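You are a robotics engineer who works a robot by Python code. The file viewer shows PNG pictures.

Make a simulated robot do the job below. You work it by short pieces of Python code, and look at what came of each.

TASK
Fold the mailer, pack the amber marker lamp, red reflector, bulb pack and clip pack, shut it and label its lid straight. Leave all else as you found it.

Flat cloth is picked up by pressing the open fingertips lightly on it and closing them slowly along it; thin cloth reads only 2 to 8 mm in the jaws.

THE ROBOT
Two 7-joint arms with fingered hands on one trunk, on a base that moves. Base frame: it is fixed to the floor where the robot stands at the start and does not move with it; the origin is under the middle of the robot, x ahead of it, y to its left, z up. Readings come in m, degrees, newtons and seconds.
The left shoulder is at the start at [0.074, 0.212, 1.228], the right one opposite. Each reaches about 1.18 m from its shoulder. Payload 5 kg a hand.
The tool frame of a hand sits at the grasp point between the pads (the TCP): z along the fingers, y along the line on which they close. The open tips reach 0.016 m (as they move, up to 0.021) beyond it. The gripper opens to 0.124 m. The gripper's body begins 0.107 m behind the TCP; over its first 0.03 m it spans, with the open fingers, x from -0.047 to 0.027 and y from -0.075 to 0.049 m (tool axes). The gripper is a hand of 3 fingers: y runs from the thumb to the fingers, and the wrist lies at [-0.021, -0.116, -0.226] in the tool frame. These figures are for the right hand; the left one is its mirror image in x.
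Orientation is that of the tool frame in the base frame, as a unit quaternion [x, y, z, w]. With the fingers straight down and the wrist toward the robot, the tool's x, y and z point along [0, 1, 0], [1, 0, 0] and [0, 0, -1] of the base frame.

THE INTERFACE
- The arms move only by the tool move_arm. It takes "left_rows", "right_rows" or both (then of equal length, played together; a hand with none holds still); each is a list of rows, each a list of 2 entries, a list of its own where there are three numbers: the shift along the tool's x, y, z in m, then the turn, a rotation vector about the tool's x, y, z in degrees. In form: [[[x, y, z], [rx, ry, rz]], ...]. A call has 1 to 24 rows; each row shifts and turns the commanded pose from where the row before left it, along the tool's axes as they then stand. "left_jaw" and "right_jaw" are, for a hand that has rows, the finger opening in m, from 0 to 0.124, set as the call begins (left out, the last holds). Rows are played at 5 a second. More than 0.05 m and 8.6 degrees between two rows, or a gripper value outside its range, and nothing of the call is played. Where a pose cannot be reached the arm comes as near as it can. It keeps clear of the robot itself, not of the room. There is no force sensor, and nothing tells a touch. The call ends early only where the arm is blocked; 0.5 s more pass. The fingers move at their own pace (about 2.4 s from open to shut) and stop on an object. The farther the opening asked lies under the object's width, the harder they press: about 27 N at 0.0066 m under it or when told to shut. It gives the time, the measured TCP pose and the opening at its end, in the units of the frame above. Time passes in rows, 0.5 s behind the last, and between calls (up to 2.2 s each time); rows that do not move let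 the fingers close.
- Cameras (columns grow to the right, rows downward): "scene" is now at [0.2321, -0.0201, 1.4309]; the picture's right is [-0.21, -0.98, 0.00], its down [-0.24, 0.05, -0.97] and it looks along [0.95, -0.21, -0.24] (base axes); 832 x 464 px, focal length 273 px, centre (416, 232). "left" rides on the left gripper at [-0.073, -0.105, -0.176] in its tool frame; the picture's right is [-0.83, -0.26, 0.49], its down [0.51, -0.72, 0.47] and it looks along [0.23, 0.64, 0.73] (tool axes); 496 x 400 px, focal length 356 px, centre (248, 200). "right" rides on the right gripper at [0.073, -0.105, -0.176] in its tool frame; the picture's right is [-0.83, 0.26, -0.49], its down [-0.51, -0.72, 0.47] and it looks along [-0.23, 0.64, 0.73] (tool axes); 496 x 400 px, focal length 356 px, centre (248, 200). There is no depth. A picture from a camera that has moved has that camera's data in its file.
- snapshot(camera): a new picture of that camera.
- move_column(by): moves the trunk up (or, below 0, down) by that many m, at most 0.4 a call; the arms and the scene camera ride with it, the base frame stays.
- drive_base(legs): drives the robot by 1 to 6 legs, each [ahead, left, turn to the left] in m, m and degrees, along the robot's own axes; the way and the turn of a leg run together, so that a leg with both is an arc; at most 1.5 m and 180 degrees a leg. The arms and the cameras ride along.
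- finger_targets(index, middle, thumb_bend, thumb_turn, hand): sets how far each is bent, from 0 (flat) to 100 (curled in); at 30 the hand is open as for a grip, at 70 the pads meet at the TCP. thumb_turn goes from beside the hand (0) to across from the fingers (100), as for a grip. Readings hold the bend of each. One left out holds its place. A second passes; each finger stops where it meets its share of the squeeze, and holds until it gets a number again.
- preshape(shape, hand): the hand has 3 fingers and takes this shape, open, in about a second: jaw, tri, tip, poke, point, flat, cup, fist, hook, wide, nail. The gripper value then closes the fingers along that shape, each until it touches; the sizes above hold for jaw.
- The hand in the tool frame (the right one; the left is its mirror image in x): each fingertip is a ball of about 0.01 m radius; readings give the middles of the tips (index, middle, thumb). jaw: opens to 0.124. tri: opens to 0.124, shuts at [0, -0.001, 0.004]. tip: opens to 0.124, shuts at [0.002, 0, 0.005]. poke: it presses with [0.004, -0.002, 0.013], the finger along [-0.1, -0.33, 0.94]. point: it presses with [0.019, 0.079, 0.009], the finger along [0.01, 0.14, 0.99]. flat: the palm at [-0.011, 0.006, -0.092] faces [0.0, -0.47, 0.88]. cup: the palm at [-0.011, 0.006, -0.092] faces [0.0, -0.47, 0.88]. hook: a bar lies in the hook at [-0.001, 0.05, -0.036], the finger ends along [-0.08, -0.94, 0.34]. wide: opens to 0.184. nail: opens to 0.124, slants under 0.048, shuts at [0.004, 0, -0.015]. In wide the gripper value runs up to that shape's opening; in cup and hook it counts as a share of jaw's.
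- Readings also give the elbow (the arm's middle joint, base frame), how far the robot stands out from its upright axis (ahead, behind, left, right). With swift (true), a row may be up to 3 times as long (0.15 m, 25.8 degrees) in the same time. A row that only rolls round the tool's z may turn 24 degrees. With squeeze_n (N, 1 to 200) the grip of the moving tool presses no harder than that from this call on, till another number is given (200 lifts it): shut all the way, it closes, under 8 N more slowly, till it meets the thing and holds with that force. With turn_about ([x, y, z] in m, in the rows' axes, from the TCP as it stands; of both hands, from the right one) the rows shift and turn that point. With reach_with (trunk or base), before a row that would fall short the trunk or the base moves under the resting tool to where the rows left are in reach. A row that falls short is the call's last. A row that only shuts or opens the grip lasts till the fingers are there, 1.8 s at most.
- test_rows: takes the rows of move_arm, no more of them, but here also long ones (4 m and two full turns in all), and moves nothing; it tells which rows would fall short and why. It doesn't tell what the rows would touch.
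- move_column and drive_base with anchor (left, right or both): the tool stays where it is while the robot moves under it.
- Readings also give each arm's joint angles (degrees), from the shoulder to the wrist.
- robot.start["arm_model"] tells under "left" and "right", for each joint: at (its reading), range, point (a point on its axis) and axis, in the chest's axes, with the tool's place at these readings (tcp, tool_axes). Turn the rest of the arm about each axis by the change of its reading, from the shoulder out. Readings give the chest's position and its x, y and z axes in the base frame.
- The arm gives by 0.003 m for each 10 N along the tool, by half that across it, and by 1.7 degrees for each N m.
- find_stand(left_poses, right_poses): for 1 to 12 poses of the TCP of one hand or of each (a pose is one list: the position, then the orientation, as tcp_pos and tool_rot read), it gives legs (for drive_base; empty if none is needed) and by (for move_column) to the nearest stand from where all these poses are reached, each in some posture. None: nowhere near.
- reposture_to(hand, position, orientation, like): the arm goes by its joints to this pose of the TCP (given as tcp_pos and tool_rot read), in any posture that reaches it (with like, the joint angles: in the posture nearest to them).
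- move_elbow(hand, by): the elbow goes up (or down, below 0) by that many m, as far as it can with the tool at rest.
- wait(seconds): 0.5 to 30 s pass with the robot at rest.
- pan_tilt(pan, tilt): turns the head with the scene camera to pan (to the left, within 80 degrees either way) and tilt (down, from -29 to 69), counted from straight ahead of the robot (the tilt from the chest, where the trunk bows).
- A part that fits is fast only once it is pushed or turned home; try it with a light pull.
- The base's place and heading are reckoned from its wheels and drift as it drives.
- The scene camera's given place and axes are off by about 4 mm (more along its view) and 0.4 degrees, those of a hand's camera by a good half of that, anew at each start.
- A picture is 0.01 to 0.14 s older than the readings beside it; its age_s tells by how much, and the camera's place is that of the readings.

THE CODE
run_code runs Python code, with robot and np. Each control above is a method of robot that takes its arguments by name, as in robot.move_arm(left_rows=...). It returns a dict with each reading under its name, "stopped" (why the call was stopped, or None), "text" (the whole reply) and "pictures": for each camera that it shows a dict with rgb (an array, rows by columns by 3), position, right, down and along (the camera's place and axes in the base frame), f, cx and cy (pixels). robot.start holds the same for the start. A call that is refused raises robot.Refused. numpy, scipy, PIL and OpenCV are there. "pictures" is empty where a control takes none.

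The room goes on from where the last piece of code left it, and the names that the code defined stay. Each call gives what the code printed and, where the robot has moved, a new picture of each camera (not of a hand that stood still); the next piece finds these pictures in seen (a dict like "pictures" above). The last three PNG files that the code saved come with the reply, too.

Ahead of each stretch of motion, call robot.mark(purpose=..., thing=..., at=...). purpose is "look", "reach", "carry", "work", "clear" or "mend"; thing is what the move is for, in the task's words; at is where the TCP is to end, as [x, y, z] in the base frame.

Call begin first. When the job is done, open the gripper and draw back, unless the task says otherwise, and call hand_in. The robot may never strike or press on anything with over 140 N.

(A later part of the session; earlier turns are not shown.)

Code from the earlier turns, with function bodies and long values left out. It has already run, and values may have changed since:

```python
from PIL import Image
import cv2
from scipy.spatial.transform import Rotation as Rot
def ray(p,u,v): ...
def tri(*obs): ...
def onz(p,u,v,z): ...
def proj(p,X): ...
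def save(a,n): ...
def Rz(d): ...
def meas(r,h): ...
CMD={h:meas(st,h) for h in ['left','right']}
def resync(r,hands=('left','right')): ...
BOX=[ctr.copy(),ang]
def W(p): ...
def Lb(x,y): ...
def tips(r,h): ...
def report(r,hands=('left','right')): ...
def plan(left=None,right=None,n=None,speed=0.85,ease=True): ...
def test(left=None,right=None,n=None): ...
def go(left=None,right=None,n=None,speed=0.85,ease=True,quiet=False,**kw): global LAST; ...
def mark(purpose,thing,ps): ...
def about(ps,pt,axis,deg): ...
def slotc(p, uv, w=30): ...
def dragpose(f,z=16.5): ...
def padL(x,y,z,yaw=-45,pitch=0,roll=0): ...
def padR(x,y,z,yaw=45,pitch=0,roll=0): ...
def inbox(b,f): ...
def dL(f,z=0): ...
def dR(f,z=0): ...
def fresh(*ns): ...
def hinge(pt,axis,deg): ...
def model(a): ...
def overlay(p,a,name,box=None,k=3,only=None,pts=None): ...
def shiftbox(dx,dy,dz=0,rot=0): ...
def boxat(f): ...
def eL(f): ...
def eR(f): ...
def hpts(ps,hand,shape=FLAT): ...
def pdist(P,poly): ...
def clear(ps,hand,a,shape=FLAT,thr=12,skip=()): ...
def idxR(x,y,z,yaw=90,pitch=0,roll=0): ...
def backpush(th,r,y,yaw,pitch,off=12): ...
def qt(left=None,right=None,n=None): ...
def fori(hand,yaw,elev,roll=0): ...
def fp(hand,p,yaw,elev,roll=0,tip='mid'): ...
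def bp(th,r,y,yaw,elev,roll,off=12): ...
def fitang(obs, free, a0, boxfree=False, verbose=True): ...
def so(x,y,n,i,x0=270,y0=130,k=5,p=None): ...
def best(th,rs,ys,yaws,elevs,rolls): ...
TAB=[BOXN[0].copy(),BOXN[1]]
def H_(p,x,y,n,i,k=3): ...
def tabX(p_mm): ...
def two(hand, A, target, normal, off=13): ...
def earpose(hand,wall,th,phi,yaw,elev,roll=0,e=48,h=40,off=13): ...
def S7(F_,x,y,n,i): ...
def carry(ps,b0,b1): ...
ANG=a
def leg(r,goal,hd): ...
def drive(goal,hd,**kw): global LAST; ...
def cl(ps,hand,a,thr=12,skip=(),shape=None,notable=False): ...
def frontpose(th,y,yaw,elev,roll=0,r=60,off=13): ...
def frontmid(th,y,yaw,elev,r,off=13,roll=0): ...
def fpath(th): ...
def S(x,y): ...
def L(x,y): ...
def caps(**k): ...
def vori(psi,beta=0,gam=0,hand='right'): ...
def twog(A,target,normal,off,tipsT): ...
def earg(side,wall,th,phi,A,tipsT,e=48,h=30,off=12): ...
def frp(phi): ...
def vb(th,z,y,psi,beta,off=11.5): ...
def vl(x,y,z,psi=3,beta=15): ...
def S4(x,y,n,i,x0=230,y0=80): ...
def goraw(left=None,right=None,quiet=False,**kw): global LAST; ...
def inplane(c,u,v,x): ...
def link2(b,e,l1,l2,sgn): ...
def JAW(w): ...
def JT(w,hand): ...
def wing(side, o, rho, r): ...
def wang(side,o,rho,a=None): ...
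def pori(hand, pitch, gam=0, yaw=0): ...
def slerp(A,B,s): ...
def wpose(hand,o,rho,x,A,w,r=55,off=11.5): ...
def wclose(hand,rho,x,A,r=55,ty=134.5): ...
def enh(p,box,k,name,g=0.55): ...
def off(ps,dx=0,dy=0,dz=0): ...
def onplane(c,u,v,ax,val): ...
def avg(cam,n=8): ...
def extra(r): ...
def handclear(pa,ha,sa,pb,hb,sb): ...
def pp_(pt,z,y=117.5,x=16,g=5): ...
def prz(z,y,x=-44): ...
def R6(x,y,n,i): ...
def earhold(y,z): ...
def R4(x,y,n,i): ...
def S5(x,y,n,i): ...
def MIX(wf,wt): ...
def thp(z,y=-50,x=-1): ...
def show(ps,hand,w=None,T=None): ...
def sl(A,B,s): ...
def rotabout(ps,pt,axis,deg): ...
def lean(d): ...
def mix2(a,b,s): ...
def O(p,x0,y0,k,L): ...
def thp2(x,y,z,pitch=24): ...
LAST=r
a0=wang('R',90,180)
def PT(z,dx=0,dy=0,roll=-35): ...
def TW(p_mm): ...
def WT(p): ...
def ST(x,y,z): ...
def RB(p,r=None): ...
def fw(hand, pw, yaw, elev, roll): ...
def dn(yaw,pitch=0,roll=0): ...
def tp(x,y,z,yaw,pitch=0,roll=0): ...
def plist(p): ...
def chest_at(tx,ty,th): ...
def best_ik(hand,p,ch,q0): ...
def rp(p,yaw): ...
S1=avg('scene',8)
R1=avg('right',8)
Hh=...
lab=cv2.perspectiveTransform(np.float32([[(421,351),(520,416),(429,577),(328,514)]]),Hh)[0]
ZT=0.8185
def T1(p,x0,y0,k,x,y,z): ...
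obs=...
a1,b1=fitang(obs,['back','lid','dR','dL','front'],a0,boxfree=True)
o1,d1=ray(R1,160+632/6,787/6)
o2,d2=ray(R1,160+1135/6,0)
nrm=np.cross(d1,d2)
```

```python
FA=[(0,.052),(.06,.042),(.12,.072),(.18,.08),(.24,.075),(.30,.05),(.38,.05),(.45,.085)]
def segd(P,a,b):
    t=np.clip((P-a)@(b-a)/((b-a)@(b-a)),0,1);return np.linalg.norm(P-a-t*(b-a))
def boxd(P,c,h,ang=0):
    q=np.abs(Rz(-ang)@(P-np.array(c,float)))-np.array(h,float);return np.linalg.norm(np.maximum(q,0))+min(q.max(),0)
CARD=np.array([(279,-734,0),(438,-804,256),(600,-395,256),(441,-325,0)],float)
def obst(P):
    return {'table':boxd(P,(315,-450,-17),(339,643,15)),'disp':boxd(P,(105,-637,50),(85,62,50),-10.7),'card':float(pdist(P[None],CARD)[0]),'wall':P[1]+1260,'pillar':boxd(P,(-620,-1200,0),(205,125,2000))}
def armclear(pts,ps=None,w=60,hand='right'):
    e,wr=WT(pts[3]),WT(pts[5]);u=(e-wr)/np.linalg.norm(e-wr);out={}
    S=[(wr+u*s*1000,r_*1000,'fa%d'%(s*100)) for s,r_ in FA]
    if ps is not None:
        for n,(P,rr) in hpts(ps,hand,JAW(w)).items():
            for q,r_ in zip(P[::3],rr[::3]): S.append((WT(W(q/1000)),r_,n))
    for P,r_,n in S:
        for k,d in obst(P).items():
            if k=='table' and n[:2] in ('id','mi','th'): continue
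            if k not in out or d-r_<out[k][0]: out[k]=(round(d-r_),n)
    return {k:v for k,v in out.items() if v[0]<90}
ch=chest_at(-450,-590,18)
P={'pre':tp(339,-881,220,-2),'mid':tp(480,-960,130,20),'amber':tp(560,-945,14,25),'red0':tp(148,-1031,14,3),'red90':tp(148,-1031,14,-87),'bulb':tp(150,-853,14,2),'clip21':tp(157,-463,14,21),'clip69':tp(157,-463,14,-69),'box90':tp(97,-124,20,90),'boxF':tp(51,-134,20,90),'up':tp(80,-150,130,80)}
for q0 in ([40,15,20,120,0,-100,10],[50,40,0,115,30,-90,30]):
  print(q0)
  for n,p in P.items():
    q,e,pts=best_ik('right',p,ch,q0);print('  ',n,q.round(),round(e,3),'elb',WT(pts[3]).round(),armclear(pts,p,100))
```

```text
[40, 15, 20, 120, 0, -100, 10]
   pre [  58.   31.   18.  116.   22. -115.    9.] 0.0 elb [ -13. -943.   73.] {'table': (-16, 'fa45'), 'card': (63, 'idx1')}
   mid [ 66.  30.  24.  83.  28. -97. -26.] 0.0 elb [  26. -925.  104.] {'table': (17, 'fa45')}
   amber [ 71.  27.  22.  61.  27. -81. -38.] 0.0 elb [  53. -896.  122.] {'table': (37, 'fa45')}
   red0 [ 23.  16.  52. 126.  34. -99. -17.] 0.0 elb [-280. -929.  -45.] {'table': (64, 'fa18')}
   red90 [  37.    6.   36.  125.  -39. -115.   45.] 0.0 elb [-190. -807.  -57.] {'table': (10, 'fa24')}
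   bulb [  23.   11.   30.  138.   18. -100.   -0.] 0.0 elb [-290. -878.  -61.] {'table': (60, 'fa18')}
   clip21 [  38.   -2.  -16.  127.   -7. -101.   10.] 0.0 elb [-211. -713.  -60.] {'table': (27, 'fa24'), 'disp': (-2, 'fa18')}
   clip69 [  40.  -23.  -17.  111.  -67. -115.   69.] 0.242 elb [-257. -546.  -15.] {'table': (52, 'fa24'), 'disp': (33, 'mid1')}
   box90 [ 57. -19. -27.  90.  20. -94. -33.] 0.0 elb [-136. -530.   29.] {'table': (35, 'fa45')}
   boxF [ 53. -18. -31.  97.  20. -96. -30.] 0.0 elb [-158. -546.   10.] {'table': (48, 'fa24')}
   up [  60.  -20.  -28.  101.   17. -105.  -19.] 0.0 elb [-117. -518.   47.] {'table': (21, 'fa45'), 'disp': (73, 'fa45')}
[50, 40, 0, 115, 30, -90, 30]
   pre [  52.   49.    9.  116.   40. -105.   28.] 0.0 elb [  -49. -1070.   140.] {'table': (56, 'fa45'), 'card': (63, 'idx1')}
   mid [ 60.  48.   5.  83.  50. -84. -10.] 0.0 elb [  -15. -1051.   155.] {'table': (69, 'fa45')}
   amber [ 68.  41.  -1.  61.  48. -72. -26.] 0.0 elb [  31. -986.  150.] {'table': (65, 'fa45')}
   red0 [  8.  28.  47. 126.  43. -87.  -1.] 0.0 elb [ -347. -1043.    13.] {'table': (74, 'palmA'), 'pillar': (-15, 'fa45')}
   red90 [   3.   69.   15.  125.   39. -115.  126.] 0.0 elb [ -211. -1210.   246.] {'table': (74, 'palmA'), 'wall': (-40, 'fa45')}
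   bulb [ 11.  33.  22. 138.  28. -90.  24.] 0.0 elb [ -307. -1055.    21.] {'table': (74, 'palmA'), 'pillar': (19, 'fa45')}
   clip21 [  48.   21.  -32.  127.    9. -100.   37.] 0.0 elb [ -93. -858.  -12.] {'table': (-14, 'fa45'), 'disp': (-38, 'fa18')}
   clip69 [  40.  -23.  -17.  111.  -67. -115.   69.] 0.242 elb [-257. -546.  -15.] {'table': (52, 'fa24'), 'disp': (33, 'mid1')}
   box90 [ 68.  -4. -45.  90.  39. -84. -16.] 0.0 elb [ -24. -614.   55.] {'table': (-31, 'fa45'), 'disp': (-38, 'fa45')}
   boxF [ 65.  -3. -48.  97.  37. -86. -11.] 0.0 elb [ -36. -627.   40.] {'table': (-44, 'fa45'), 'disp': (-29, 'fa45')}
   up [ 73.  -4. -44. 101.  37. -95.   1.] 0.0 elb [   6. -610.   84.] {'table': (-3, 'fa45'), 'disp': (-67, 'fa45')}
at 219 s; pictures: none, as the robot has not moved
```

```python
mark('reach','amber marker lamp',tp(560,-945,6,25))
r=robot.move_elbow(hand='right',by=-0.11);LAST=r
print(r['stopped'],r['right_elbow'],r['right_joint angles'],r['stands out'])
x,y,h=r['robot x, y, heading'];eR=Rz(-h)@(np.array(r['right_elbow'])-[x,y,0]);print(eR)
g=TW([-450,-590,0]);print('elbow at end',WT(np.r_[g[:2],0]+Rz(TAB[1]+18)@eR).round())
if WT(np.r_[g[:2],0]+Rz(TAB[1]+18)@eR)[1]>-1110 and eR[2]>0.95:
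    r=drive(g[:2],TAB[1]+18)
    print(WT([*r['robot x, y, heading'][:2],0]).round(),WT(r['right_tcp_pos']).round(),WT(CMD['right'][0]).round(),WT(r['right_elbow']).round())
```

```text
None [0.3894, -0.2661, 0.979] [51.4, 52.6, 6.7, 116.1, 42.3, -102.2, 30.7] [0.737, 0.262, 0.571, 0.686]
[ 0.21893666 -0.59952571  0.979     ]
elbow at end [  -57. -1093.   159.]
leg [ 0.166 -0.674 23.26 ]
[0.4583, -0.2707, 28.2] None
[-458. -576. -820.] [ 332. -854.  219.] [ 332. -861.  220.] [  -57. -1070.   159.]
at 226 s; pictures: scene, right, left
```

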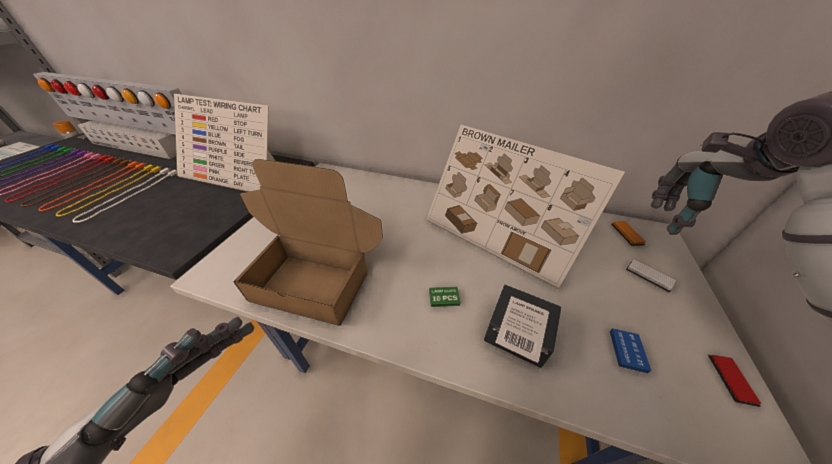

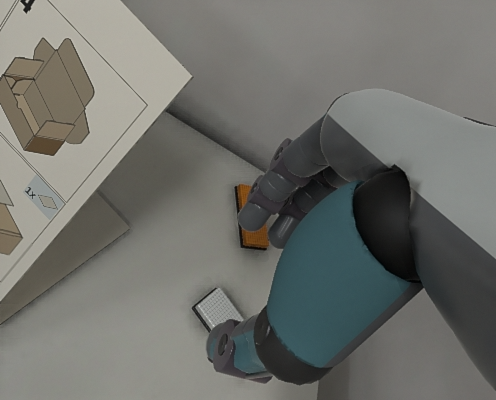

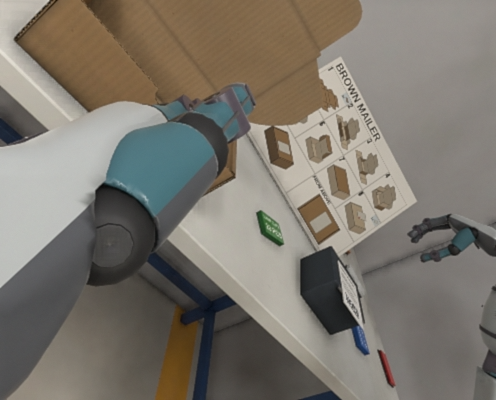

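```python
S2=avg('scene',10);R2=avg('right',8);L2=avg('left',6)
enh(S2,(590,205,700,305),10,'s.png',0.7)
enh(S2,(590,310,780,420),6,'s2.png',0.7)
enh(R2,(180,165,300,345),6,'r.png',0.7)
print(LAST['right_tcp_pos'],CMD['right'][0],LAST['right_fingertips'])
```

```text
[1.2845, -0.4111, 1.0399] [ 1.28568668 -0.41709429  1.04      ] [[0.0091, 0.0408, 0.0046], [-0.0159, 0.0414, 0.0049], [-0.0005, -0.0418, 0.0036]]
at 226 s; pictures: s.png, s2.png, r.png
```

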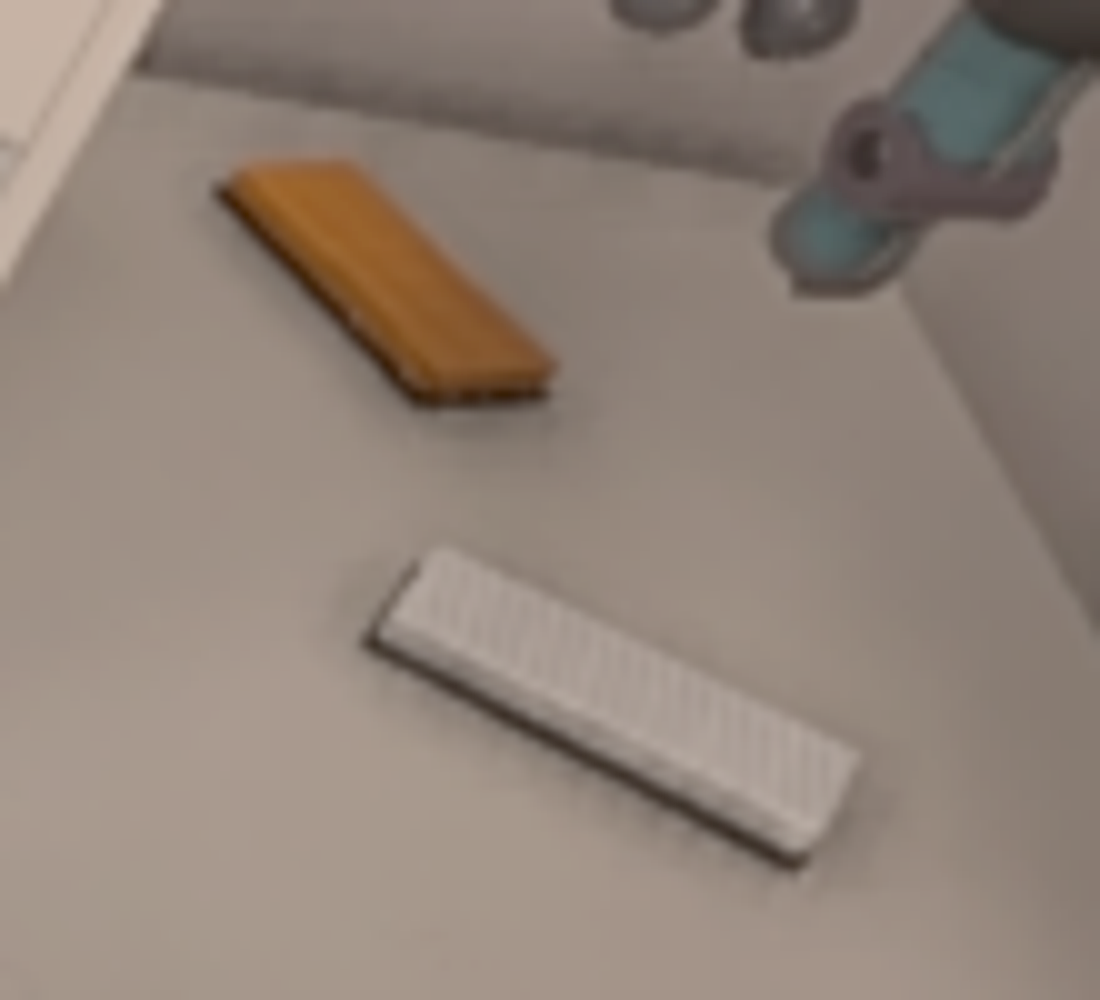

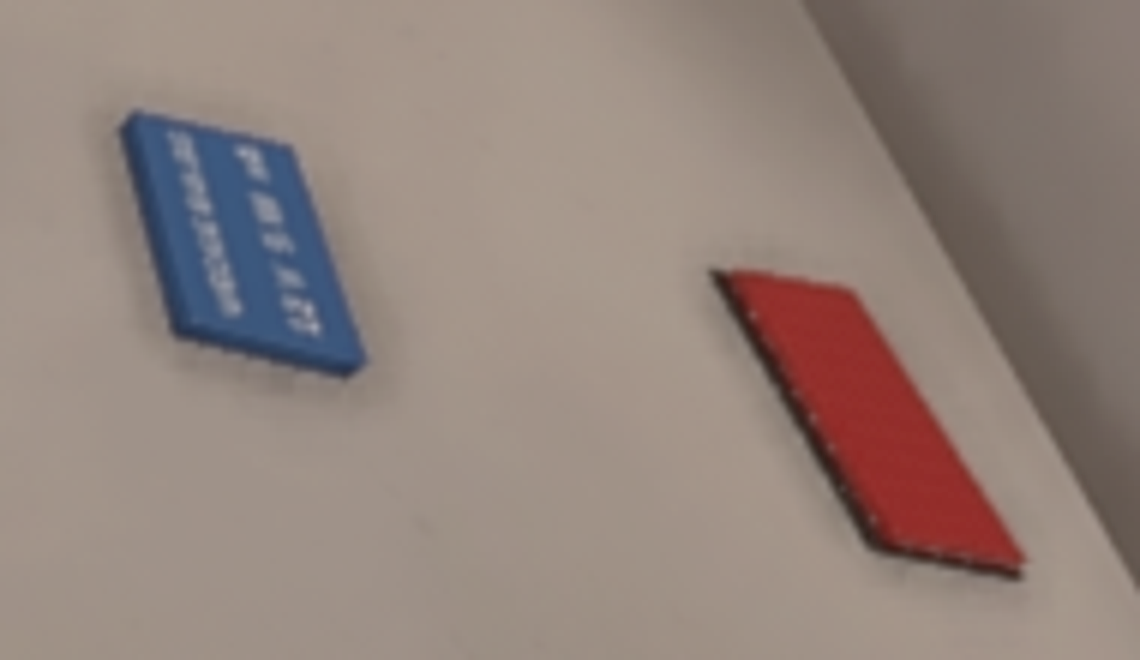

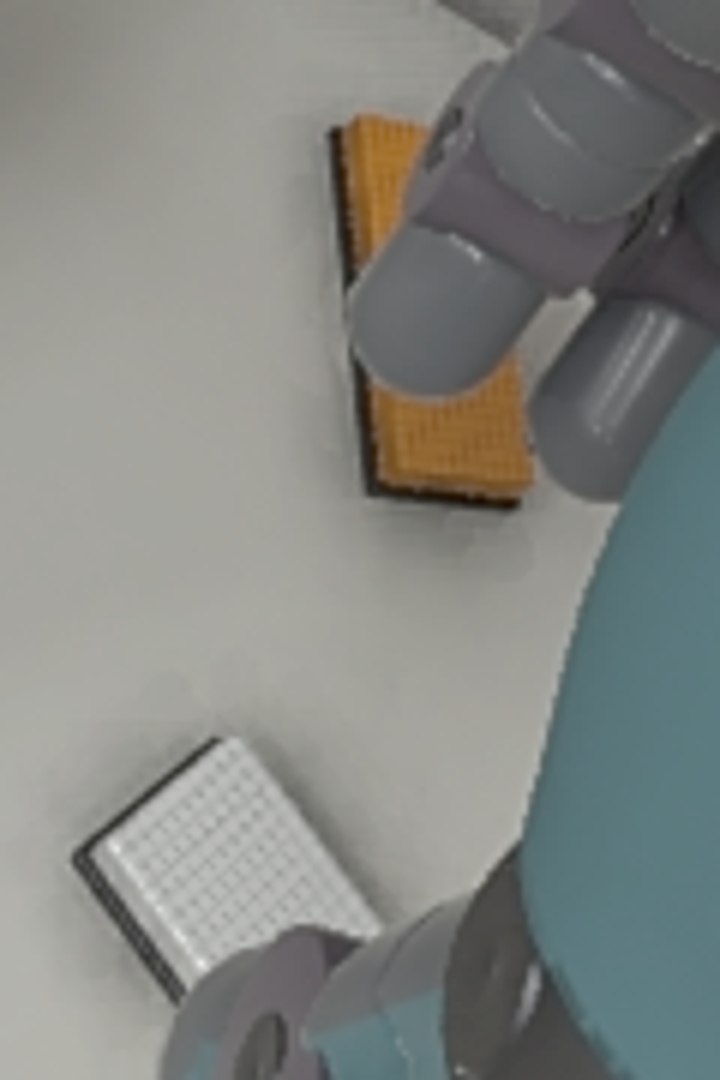

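```python
enh(S2,(415,270,575,380),7,'s3.png',0.7)
enh(S2,(160,150,400,340),5,'s4.png',0.7)
enh(L2,(240,190,400,400),5,'l.png',0.7)
```

```text
at 226 s; pictures: s3.png, s4.png, l.png
```

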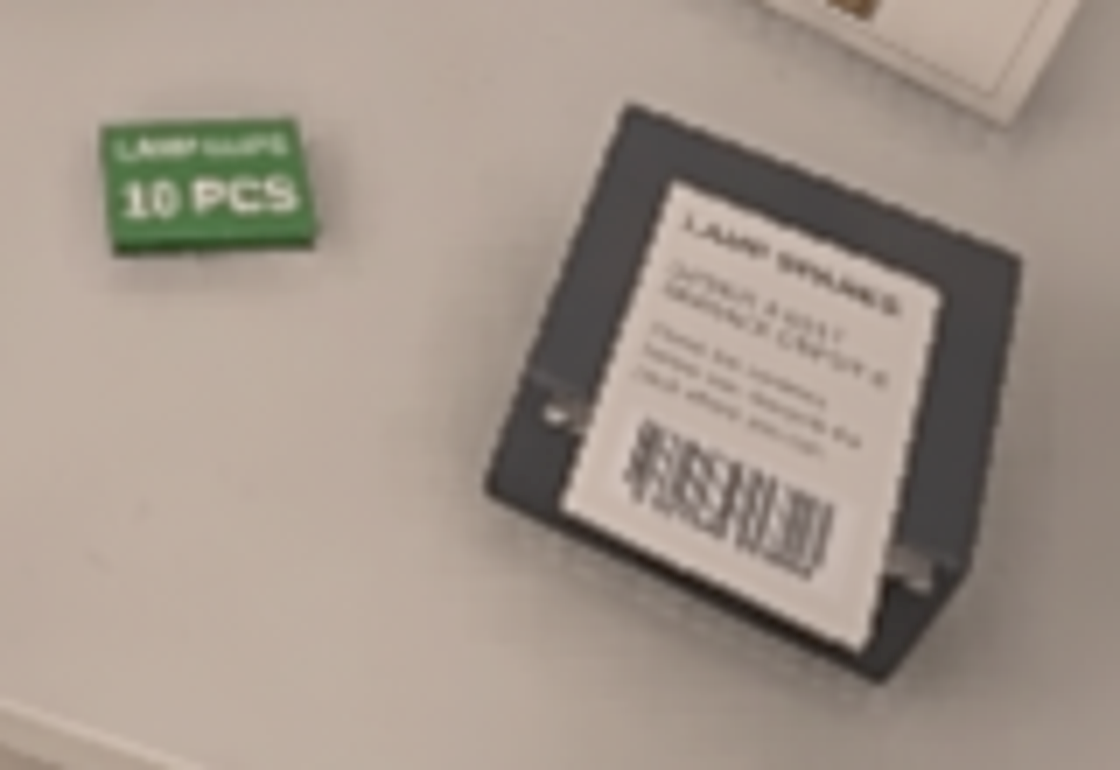

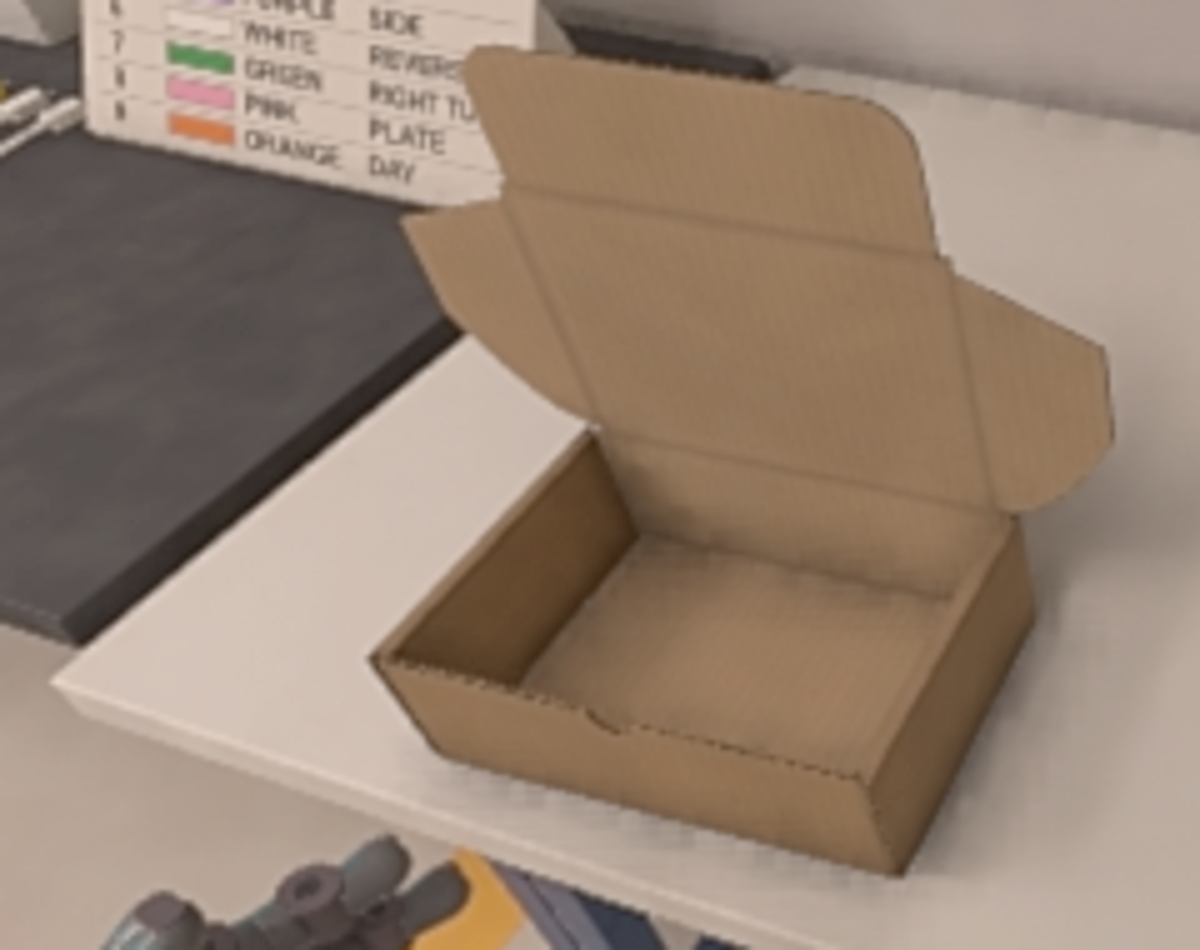

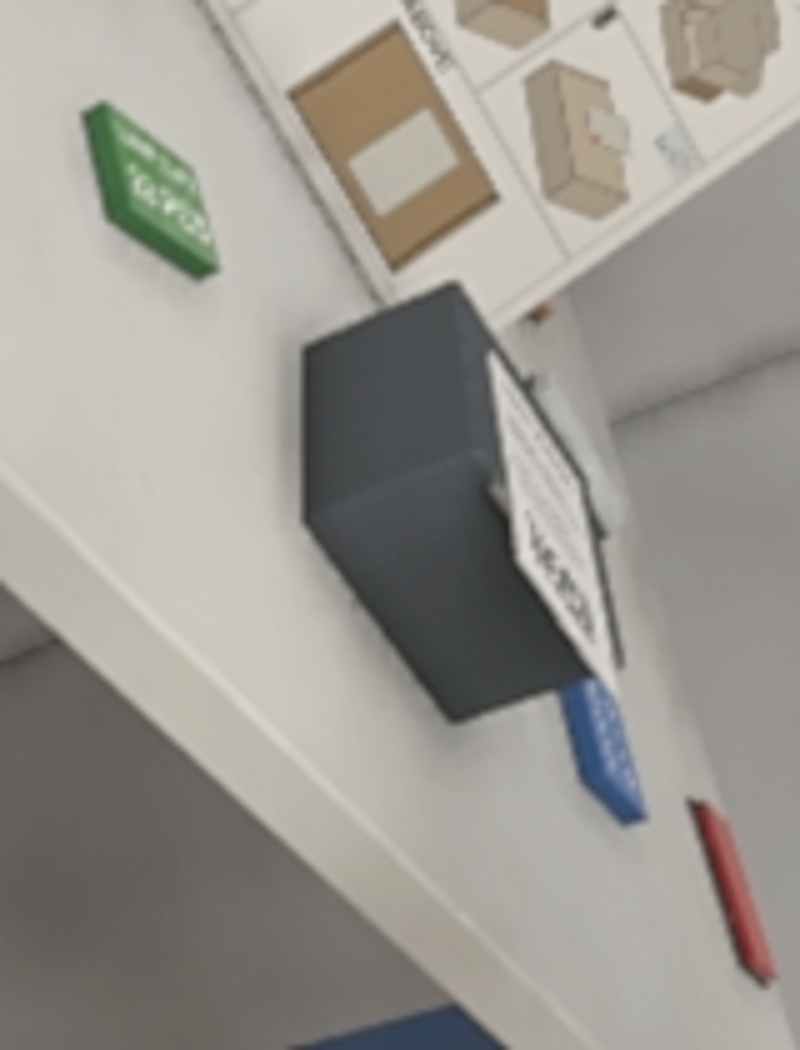

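```python
def TR(*o):
    x,e=tri(*o);return WT(x).round(1).tolist(),np.round(np.array(e)*1000,1).tolist()
def U(p,x0,y0,k): return lambda x,y:(p,x0+x/k,y0+y/k)
s=U(S2,590,205,10);rr=U(R2,180,165,6);s2=U(S2,590,310,6);s3=U(S2,415,270,7);l=U(L2,240,190,5)
def Z(o,z=0): return WT(onz(*o,ZT+z))[:2].round(1).tolist()
print('amber scene',Z(s(212,190)),Z(s(418,408)),Z(s(550,398)))
print('amber right',Z(rr(326,130)),Z(rr(369,496)),Z(rr(520,508)))
print('tri',TR(s(212,190),rr(326,130)),TR(s(418,408),rr(369,496)),TR(s(550,398),rr(520,508)),TR(s(248,162),rr(360,116)),TR(s(558,365),rr(534,482)))
print('white',Z(s(362,642)),Z(s(798,872)),Z(rr(71,860)),Z(rr(217,737)))
print('red',Z(s2(708,270)),Z(s2(872,550)),Z(s2(1021,579)),'top',[Z(s2(*q),.008) for q in ((732,268),(854,287),(1027,562),(890,536))])
print('bulb',Z(s2(118,130)),Z(s2(174,337)),Z(s2(350,378)),'top',[Z(s2(*q),.012) for q in ((137,109),(293,144),(367,359),(190,318))])
print('clip',Z(s3(113,256)),Z(s3(315,248)),'top',[Z(s3(*q),.010) for q in ((100,125),(296,117),(320,230),(112,238))])
print('label',TR(s3(671,180),l(490,350)),TR(s3(942,291),l(582,483)),TR(s3(861,653),l(617,708)),TR(s3(560,510),l(515,560)))
print('disp top',TR(s3(628,102),l(457,281)),TR(s3(972,570),l(624,668)),TR(s3(528,372),l(483,450)),'bot',TR(s3(484,488),l(305,522)),TR(s3(880,686),l(455,724)))
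print('card',Z(s3(1006,128)),'table FL',Z((S2,160+52/5,150+683/5)))
```

```text
amber scene [588.5, -887.1] [497.5, -926.0] [514.5, -963.9]
amber right [583.8, -888.2] [493.6, -928.4] [511.3, -966.2]
tri ([582.5, -886.1, 1.0], [1.7, 1.7]) ([492.5, -925.5, 1.1], [2.0, 2.0]) ([509.9, -963.2, 1.0], [1.8, 1.8]) ([577.9, -888.6, 16.9], [1.7, 1.7]) ([509.5, -959.0, 13.5], [1.9, 1.9])
white [391.8, -890.4] [342.4, -976.6] [386.7, -891.7] [423.4, -912.0]
red [185.7, -998.9] [99.3, -1009.3] [104.1, -1048.1] top [[183.1, -1000.0], [188.4, -1036.1], [105.3, -1044.7], [100.8, -1009.3]]
bulb [178.5, -815.5] [102.5, -819.8] [106.1, -872.0] top [[180.9, -817.0], [183.5, -867.3], [107.2, -871.1], [103.7, -819.4]]
clip [114.9, -424.6] [139.7, -489.0] top [[158.3, -406.9], [183.7, -472.0], [140.4, -489.4], [115.2, -423.7]]
label ([146.2, -590.2, 71.9], [1.8, 1.8]) ([131.5, -666.9, 73.2], [1.0, 1.0]) ([17.9, -646.1, 69.2], [1.6, 1.6]) ([32.1, -569.9, 68.9], [1.3, 1.3])
disp top ([174.0, -575.5, 69.7], [1.7, 1.7]) ([50.3, -673.7, 68.1], [1.2, 1.2]) ([69.5, -556.5, 70.6], [0.8, 0.8]) bot ([70.1, -556.4, -1.3], [1.9, 1.9]) ([48.1, -670.9, -1.3], [0.6, 0.6])
card [267.5, -714.9] table FL [-38.4, 217.8]
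at 226 s; pictures: none, as the robot has not moved
```

```python
resync(LAST)
def chest_now(r=None):
    r=r or LAST;return (np.array(r['chest position']),np.array(r['chest axes']).T)
def tgrasp(cx,cy,z,yaw,xo=2.5):
    p=tp(cx,cy,z,yaw);return (p[0]+p[1]@np.array([xo/1000,0,0]),p[1])
def armcheck(path,hand='right',w=100):
    P_,n=plan(**{hand:path});q=np.array(LAST[hand+'_joint angles']);worst={}
    for p in P_[hand]:
        q,e,pts=best_ik(hand,p,chest_now(),q)
        for k,v in armclear(pts,p,w,hand).items():
            if k not in worst or v[0]<worst[k][0]: worst[k]=v
    return n,q.round().tolist(),WT(pts[3]).round().tolist(),worst
OB=np.array([-10.,17,0]);CARD=CARD+OB
gA=tgrasp(547.6,-927.2,17,24)
path=[tp(420,-905,175,10),tp(520,-925,100,22),off(gA,0,0,40),gA]
print(armcheck(path,w=124),qt(right=path))
mark('reach','amber marker lamp',gA)
r=go(right=path,n=13,right_jaw=0.124,quiet=True)
def ttips(r,h='right'):
    p,A=meas(r,h);return np.array([WT(p+A@np.array(t)) for t in r[h+'_fingertips']]).round(1).tolist()
print(r['stopped'],WT(r['right_tcp_pos']).round(1),WT(gA[0]).round(1),ttips(r),r['right_width'],WT(r['right_elbow']).round())
```

```text
(9, [66.0, 44.0, -4.0, 63.0, 51.0, -70.0, -22.0], [15.0, -990.0, 156.0], {'table': (72, 'fa45'), 'card': (53, 'idx1')}) (9, 'ok')
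None [ 544.2 -924.3   23.3] [ 546.6 -924.9   17. ] [[603.3, -887.7, 17.3], [616.4, -910.5, 17.4], [476.7, -954.9, 22.0]] 0.123 [  18. -994.  161.]
at 229 s; pictures: scene, right
```

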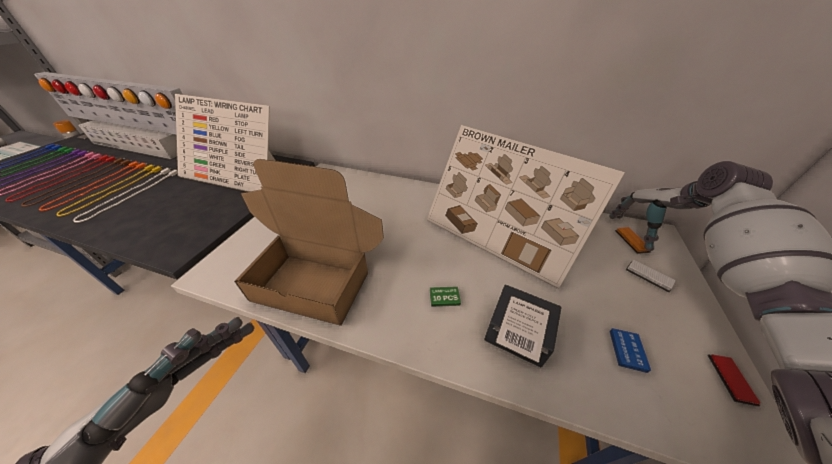

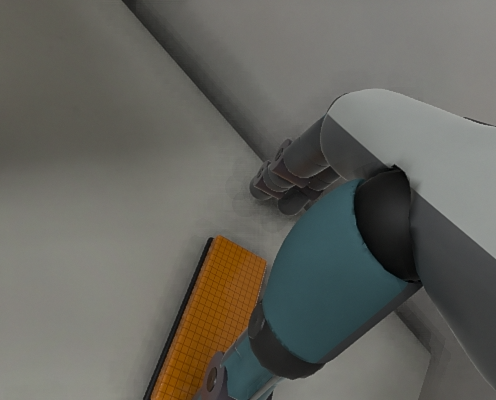

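```python
R3=avg('right',4);S3=avg('scene',4)
print(WT(R3['position']).round(1), WT(meas(LAST,'right')[0]+meas(LAST,'right')[1]@np.array([0.073,-0.105,-0.176])).round(1))
enh(R3,(130,140,340,400),4,'r.png',0.6)
enh(S3,(590,165,720,285),8,'s.png',0.7)
print(LAST['text'])
```

```text
[ 423.  -899.3  197.4] [ 420.9 -899.3  200.8]
time_s: 229.3
left_tcp_pos: [0.6362, 0.1386, 0.9505]
left_tool_rot: [0.335, 0.649, -0.386, 0.564]
left_width: 0.0001
left_shape: flat
left_bend: [0.0, 0.0, 70.0, 0.0]
left_fingertips: [[-0.0162, 0.1194, -0.0295], [0.0153, 0.1315, -0.024], [-0.051, 0.0694, -0.058]]
left_joint angles: [-7.8, 14.5, 41.2, 134.2, 110.8, -73.9, 25.8]
left_elbow: [0.1412, -0.0373, 0.8413]
right_tcp_pos: [1.5053, -0.444, 0.8438]
right_tool_rot: [0.473, 0.881, -0.005, -0.004]
right_width: 0.123
right_shape: jaw
right_bend: [31.0, 30.0, 29.0, 98.0]
right_fingertips: [[0.0097, 0.0689, 0.0052], [-0.0165, 0.0716, 0.005], [-0.0008, -0.0741, 0.0022]]
right_joint angles: [66.6, 44.7, -5.7, 63.4, 51.9, -70.9, -20.9]
right_elbow: [0.9985, -0.6017, 0.9819]
right joints allow a turn about the tool's z of: [140.0, -50.0]
trunk travel left (down, up): [-0.423, 0.14]
robot x, y, heading: [0.4581, -0.2706, 28.2]
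stands out: [0.936, 0.263, 0.572, 0.742]
chest position: [0.5093, -0.2431, 1.2383]
chest axes: [[0.7783, 0.4172, -0.4693], [-0.473, 0.8811, -0.0011], [0.413, 0.2228, 0.8831]]
head pan, tilt: [0.1, 42.1]
at 229 s; pictures: r.png, s.png
```

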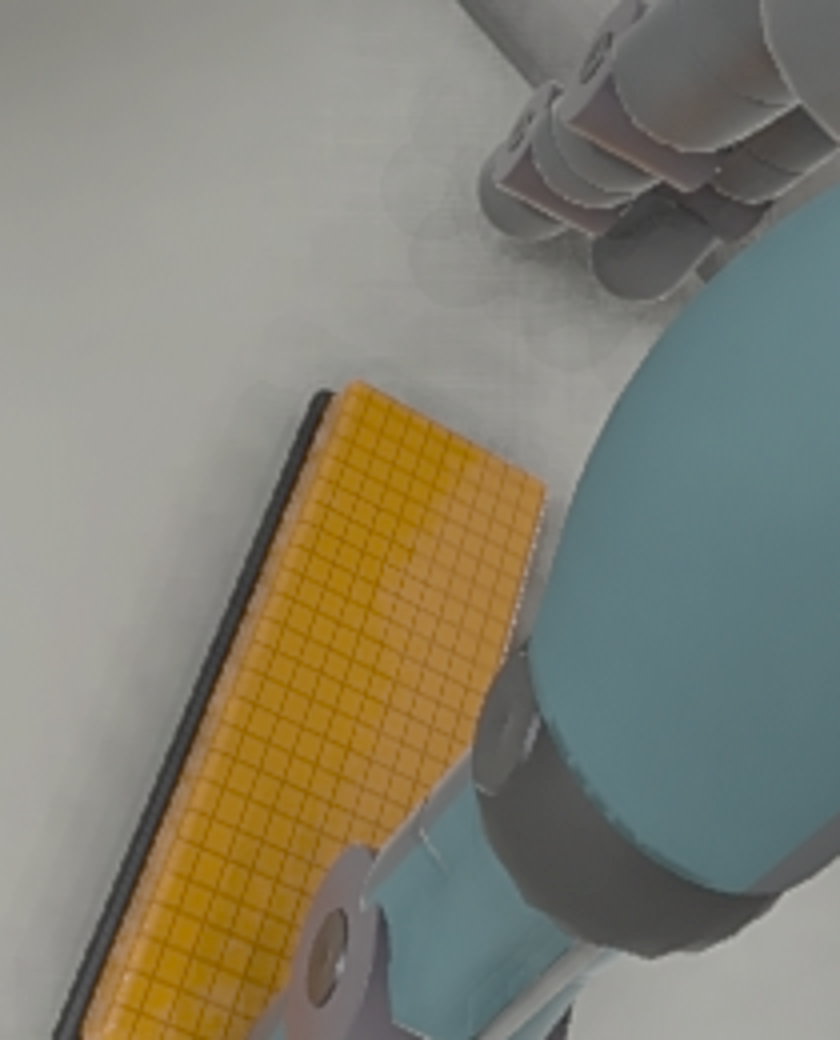

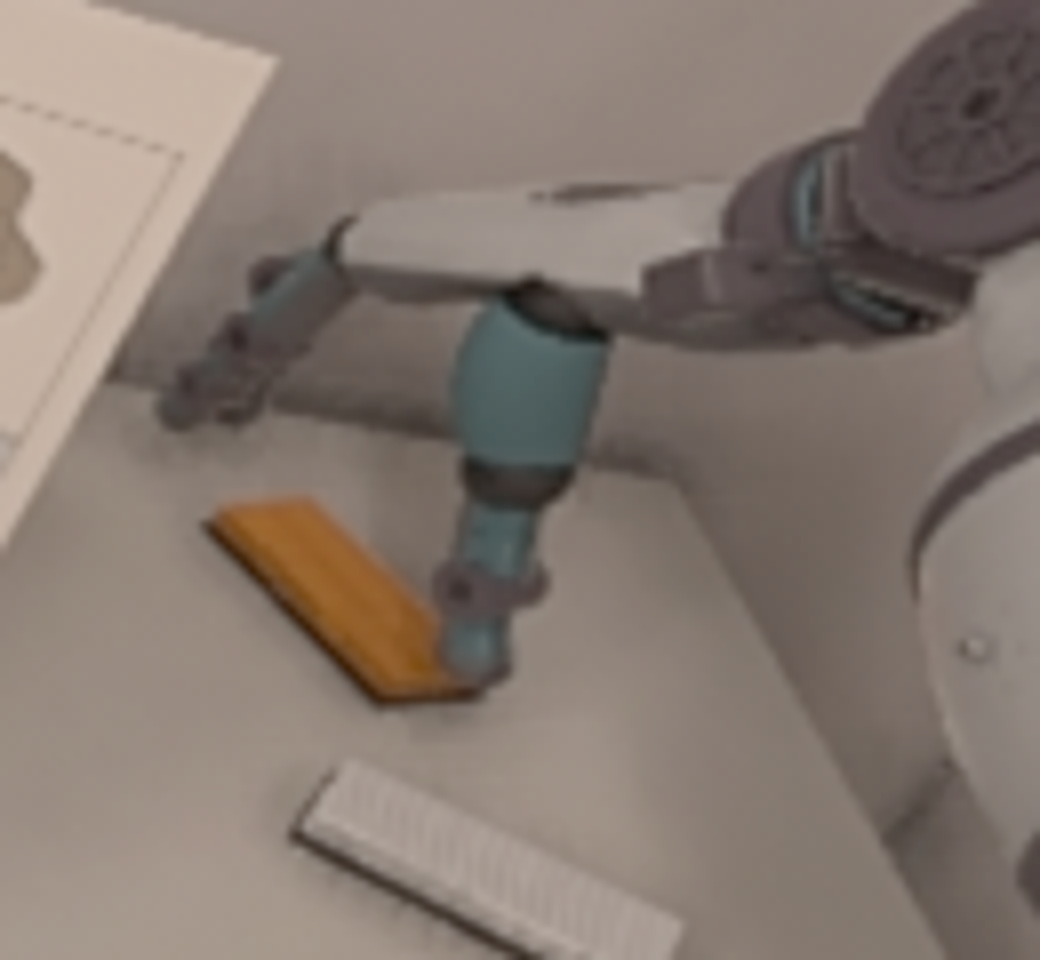

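```python
rr=U(R3,130,140,4);s=U(S3,590,165,8)
def tool_from_cam(p,hand='right'):
    Cm=np.array([p['right'],p['down'],p['along']]).T
    sx=1 if hand=='right' else -1
    Ct=np.array([[-0.83,0.26*sx,-0.49*sx],[-0.51*sx,-0.72,0.47],[-0.23*sx,0.64,0.73]]).T
    u,_,vt=np.linalg.svd(Cm@np.linalg.inv(Ct));A=u@vt
    return (np.array(p['position'])-A@np.array([0.073*sx,-0.105,-0.176]),A)
pc=tool_from_cam(R3);print(WT(pc[0]).round(1))
for o,z in ((rr(315,392),0),(rr(358,380),.017),(rr(546,485),.017),(rr(53,1035),0)):
    P=onz(*o,ZT+z);print(WT(P).round(1),(pc[1].T@(P-pc[0])*1000).round(1))
print(TR(rr(315,392),s(203,524)),TR(rr(546,485),s(310,497)),TR(rr(525,190),s(182,405)))
```

```text
[ 545.9 -924.8   19.7]
[ 554.1 -891.2   -2. ] [27.3 21.4 21.4]
[ 550.4 -894.7   15. ] [25.7 16.3  4.4]
[ 565. -927.   15.] [-9.8 16.7  4.4]
[ 464.9 -932.1   -2. ] [ 25.9 -76.8  22.9]
([551.2, -891.0, 3.3], [0.6, 0.6]) ([567.2, -926.6, 13.4], [1.0, 1.0]) ([604.7, -886.7, 18.4], [2.3, 2.3])
at 229 s; pictures: none, as the robot has not moved
```

```python
r=robot.wait(seconds=0.5);LAST=r
print(WT(r['right_tcp_pos']).round(1),ttips(r),r['right_fingertips'],r['right_bend'],r['right_tool_rot'])
print(np.degrees(Rot.from_matrix(gA[1].T@meas(r,'right')[1]).as_rotvec()).round(1))
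S3=avg('scene',8);R3=avg('right',4)
print(Z(s(380,703)),Z(s(485,695)),Z(s(203,524)))
def drawpts(p,box,k,name,pts,g=0.7,rad=None):
    x0,y0,x1,y1=box
    im=np.array(Image.fromarray(p['rgb']).crop(box).resize(((x1-x0)*k,(y1-y0)*k),Image.BICUBIC)).astype(float)/255
    im=(np.clip(im**g,0,1)*255).astype(np.uint8).copy()
    for P in pts:
        uv=(proj(p,np.array(P))-[x0,y0])*k;d=(np.array(P)-p['position'])@p['along']
        cv2.circle(im,(int(uv[0]),int(uv[1])),int(rad*p['f']/d*k) if rad else 3,(0,255,255),1,cv2.LINE_AA)
    save(im,name)
pm,Am=meas(r,'right')
drawpts(S3,(600,200,680,270),12,'s.png',[pm+Am@np.array(t) for t in r['right_fingertips']],rad=0.0105)
L3=avg('left',6);enh(L3,(330,200,430,300),9,'l.png',0.7)
```

```text
[ 545.1 -923.5   22. ] [[604.1, -886.9, 15.6], [617.2, -909.8, 15.7], [477.6, -954.1, 21.1]] [[0.0097, 0.0689, 0.0052], [-0.0165, 0.0716, 0.005], [-0.0008, -0.0741, 0.0022]] [31.0, 30.0, 33.0, 97.0] [0.473, 0.881, -0.007, -0.006]
[1.  0.2 0.2]
[471.6, -935.5] [488.1, -972.4] [559.5, -894.5]
at 230 s; pictures: scene, right, s.png, l.png
```

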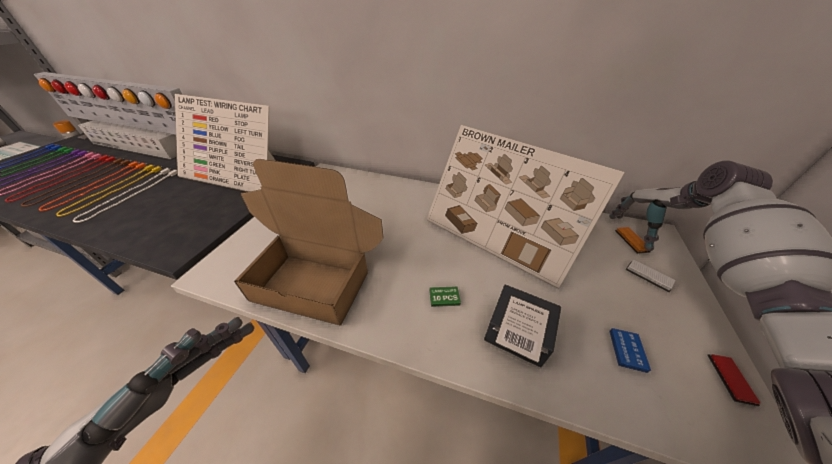

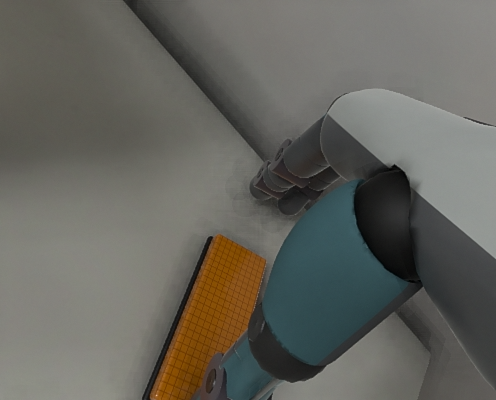

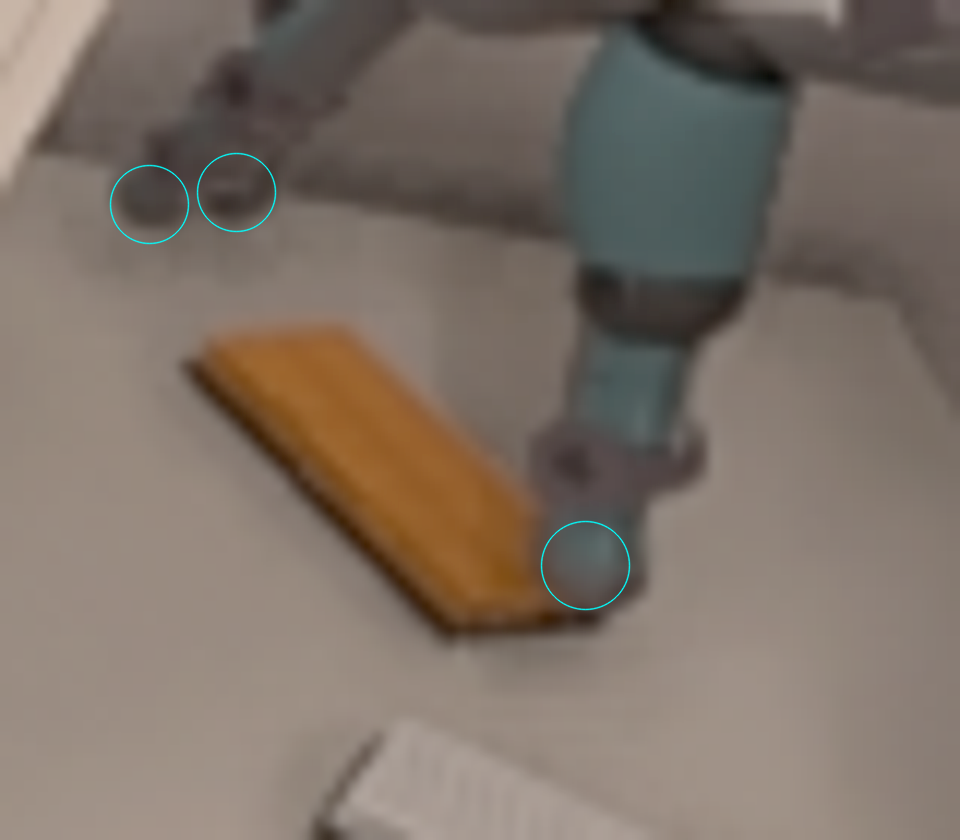

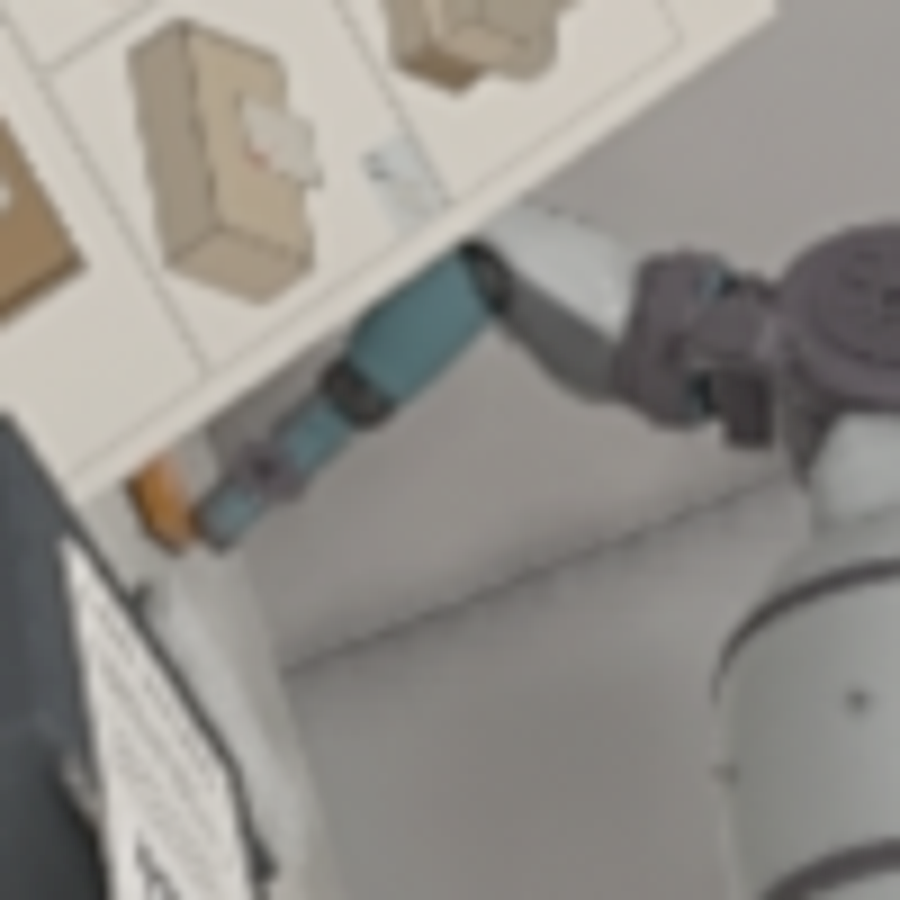

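```python
def tsh(ps,dx=0,dy=0,dz=0): return (ps[0]+ps[1]@np.array([dx,dy,dz])/1000,ps[1])
g2=tsh(gA,6,-29.5,2)
mark('mend','amber marker lamp',g2)
r=goraw(right=[tsh(gA,0,0,-13),tsh(g2,-1,5,-17),tsh(g2,0,0,-13),tsh(g2,0,0,-4),g2],quiet=True)
print(WT(r['right_tcp_pos']).round(1),WT(g2[0]).round(1),ttips(r))
R3=avg('right',3);S3=avg('scene',4)
pm,Am=meas(r,'right')
drawpts(S3,(600,200,680,270),12,'s.png',[pm+Am@np.array(t) for t in r['right_fingertips']],rad=0.0105)
```

```text
[ 516.4 -930.8   15.8] [ 517.2 -931.4   15. ] [[575.5, -894.0, 10.6], [588.6, -916.9, 10.7], [449.2, -960.0, 13.7]]
at 231 s; pictures: scene, right, s.png
```

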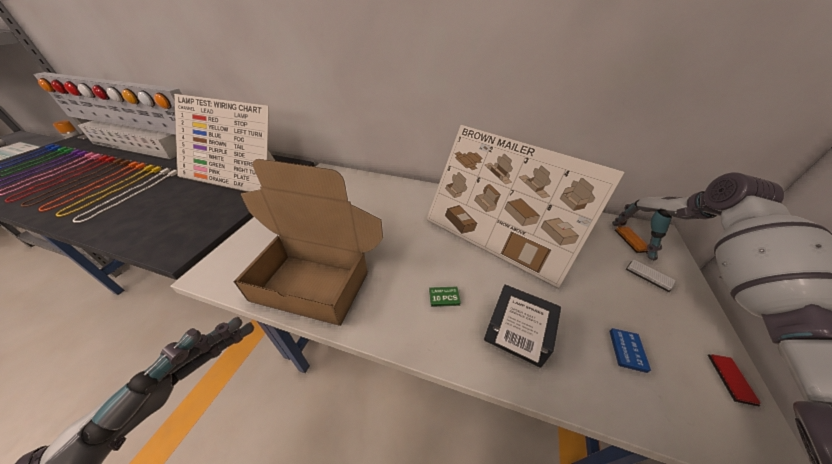

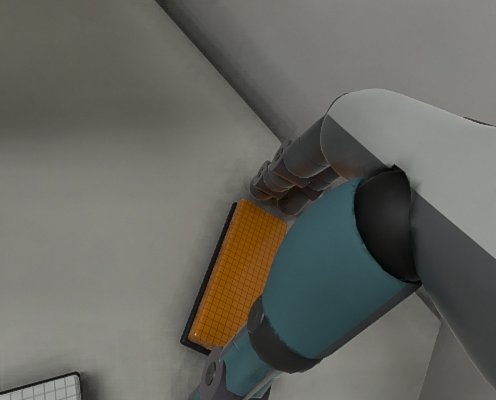

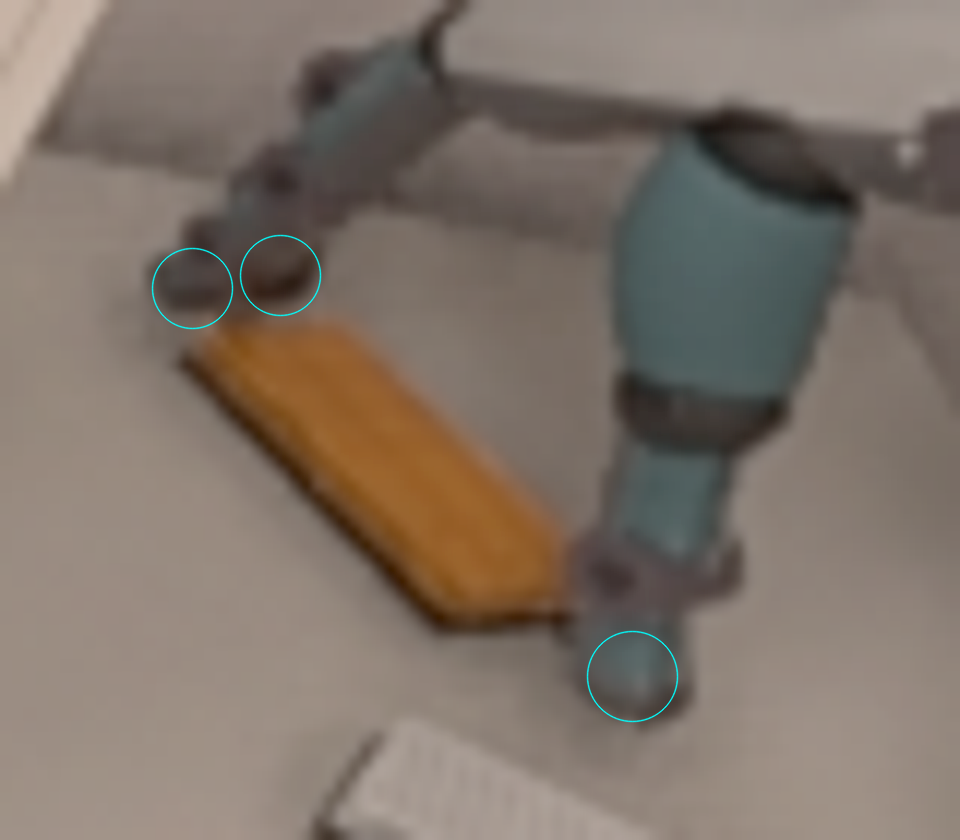

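```python
g3=tsh(g2,0,0,2)
mark('reach','amber marker lamp',g3)
r=goraw(right=[g3,g3],right_jaw=0.07,squeeze_n=14,quiet=True)
print(r['right_width'],WT(r['right_tcp_pos']).round(1),ttips(r),r['right_bend'])
if 0.09<r['right_width']<0.106:
    mark('carry','amber marker lamp',tsh(g3,0,0,-40))
    r=goraw(right=[tsh(g3,0,0,-8),tsh(g3,0,-2,-22),tsh(g3,-2,-6,-45)],quiet=True)
    print(r['right_width'],WT(r['right_tcp_pos']).round(1),ttips(r))
```

```text
0.0904 [ 516.1 -930.1   14.8] [[564.5, -898.4, 10.1], [574.4, -921.7, 10.7], [463.5, -953.4, 11.5]] [40.0, 40.0, 42.0, 98.0]
0.0911 [ 511.6 -935.8   59.5] [[560.0, -904.1, 54.5], [570.4, -927.2, 54.3], [462.3, -958.4, 54.8]]
at 233 s; pictures: scene, right
```

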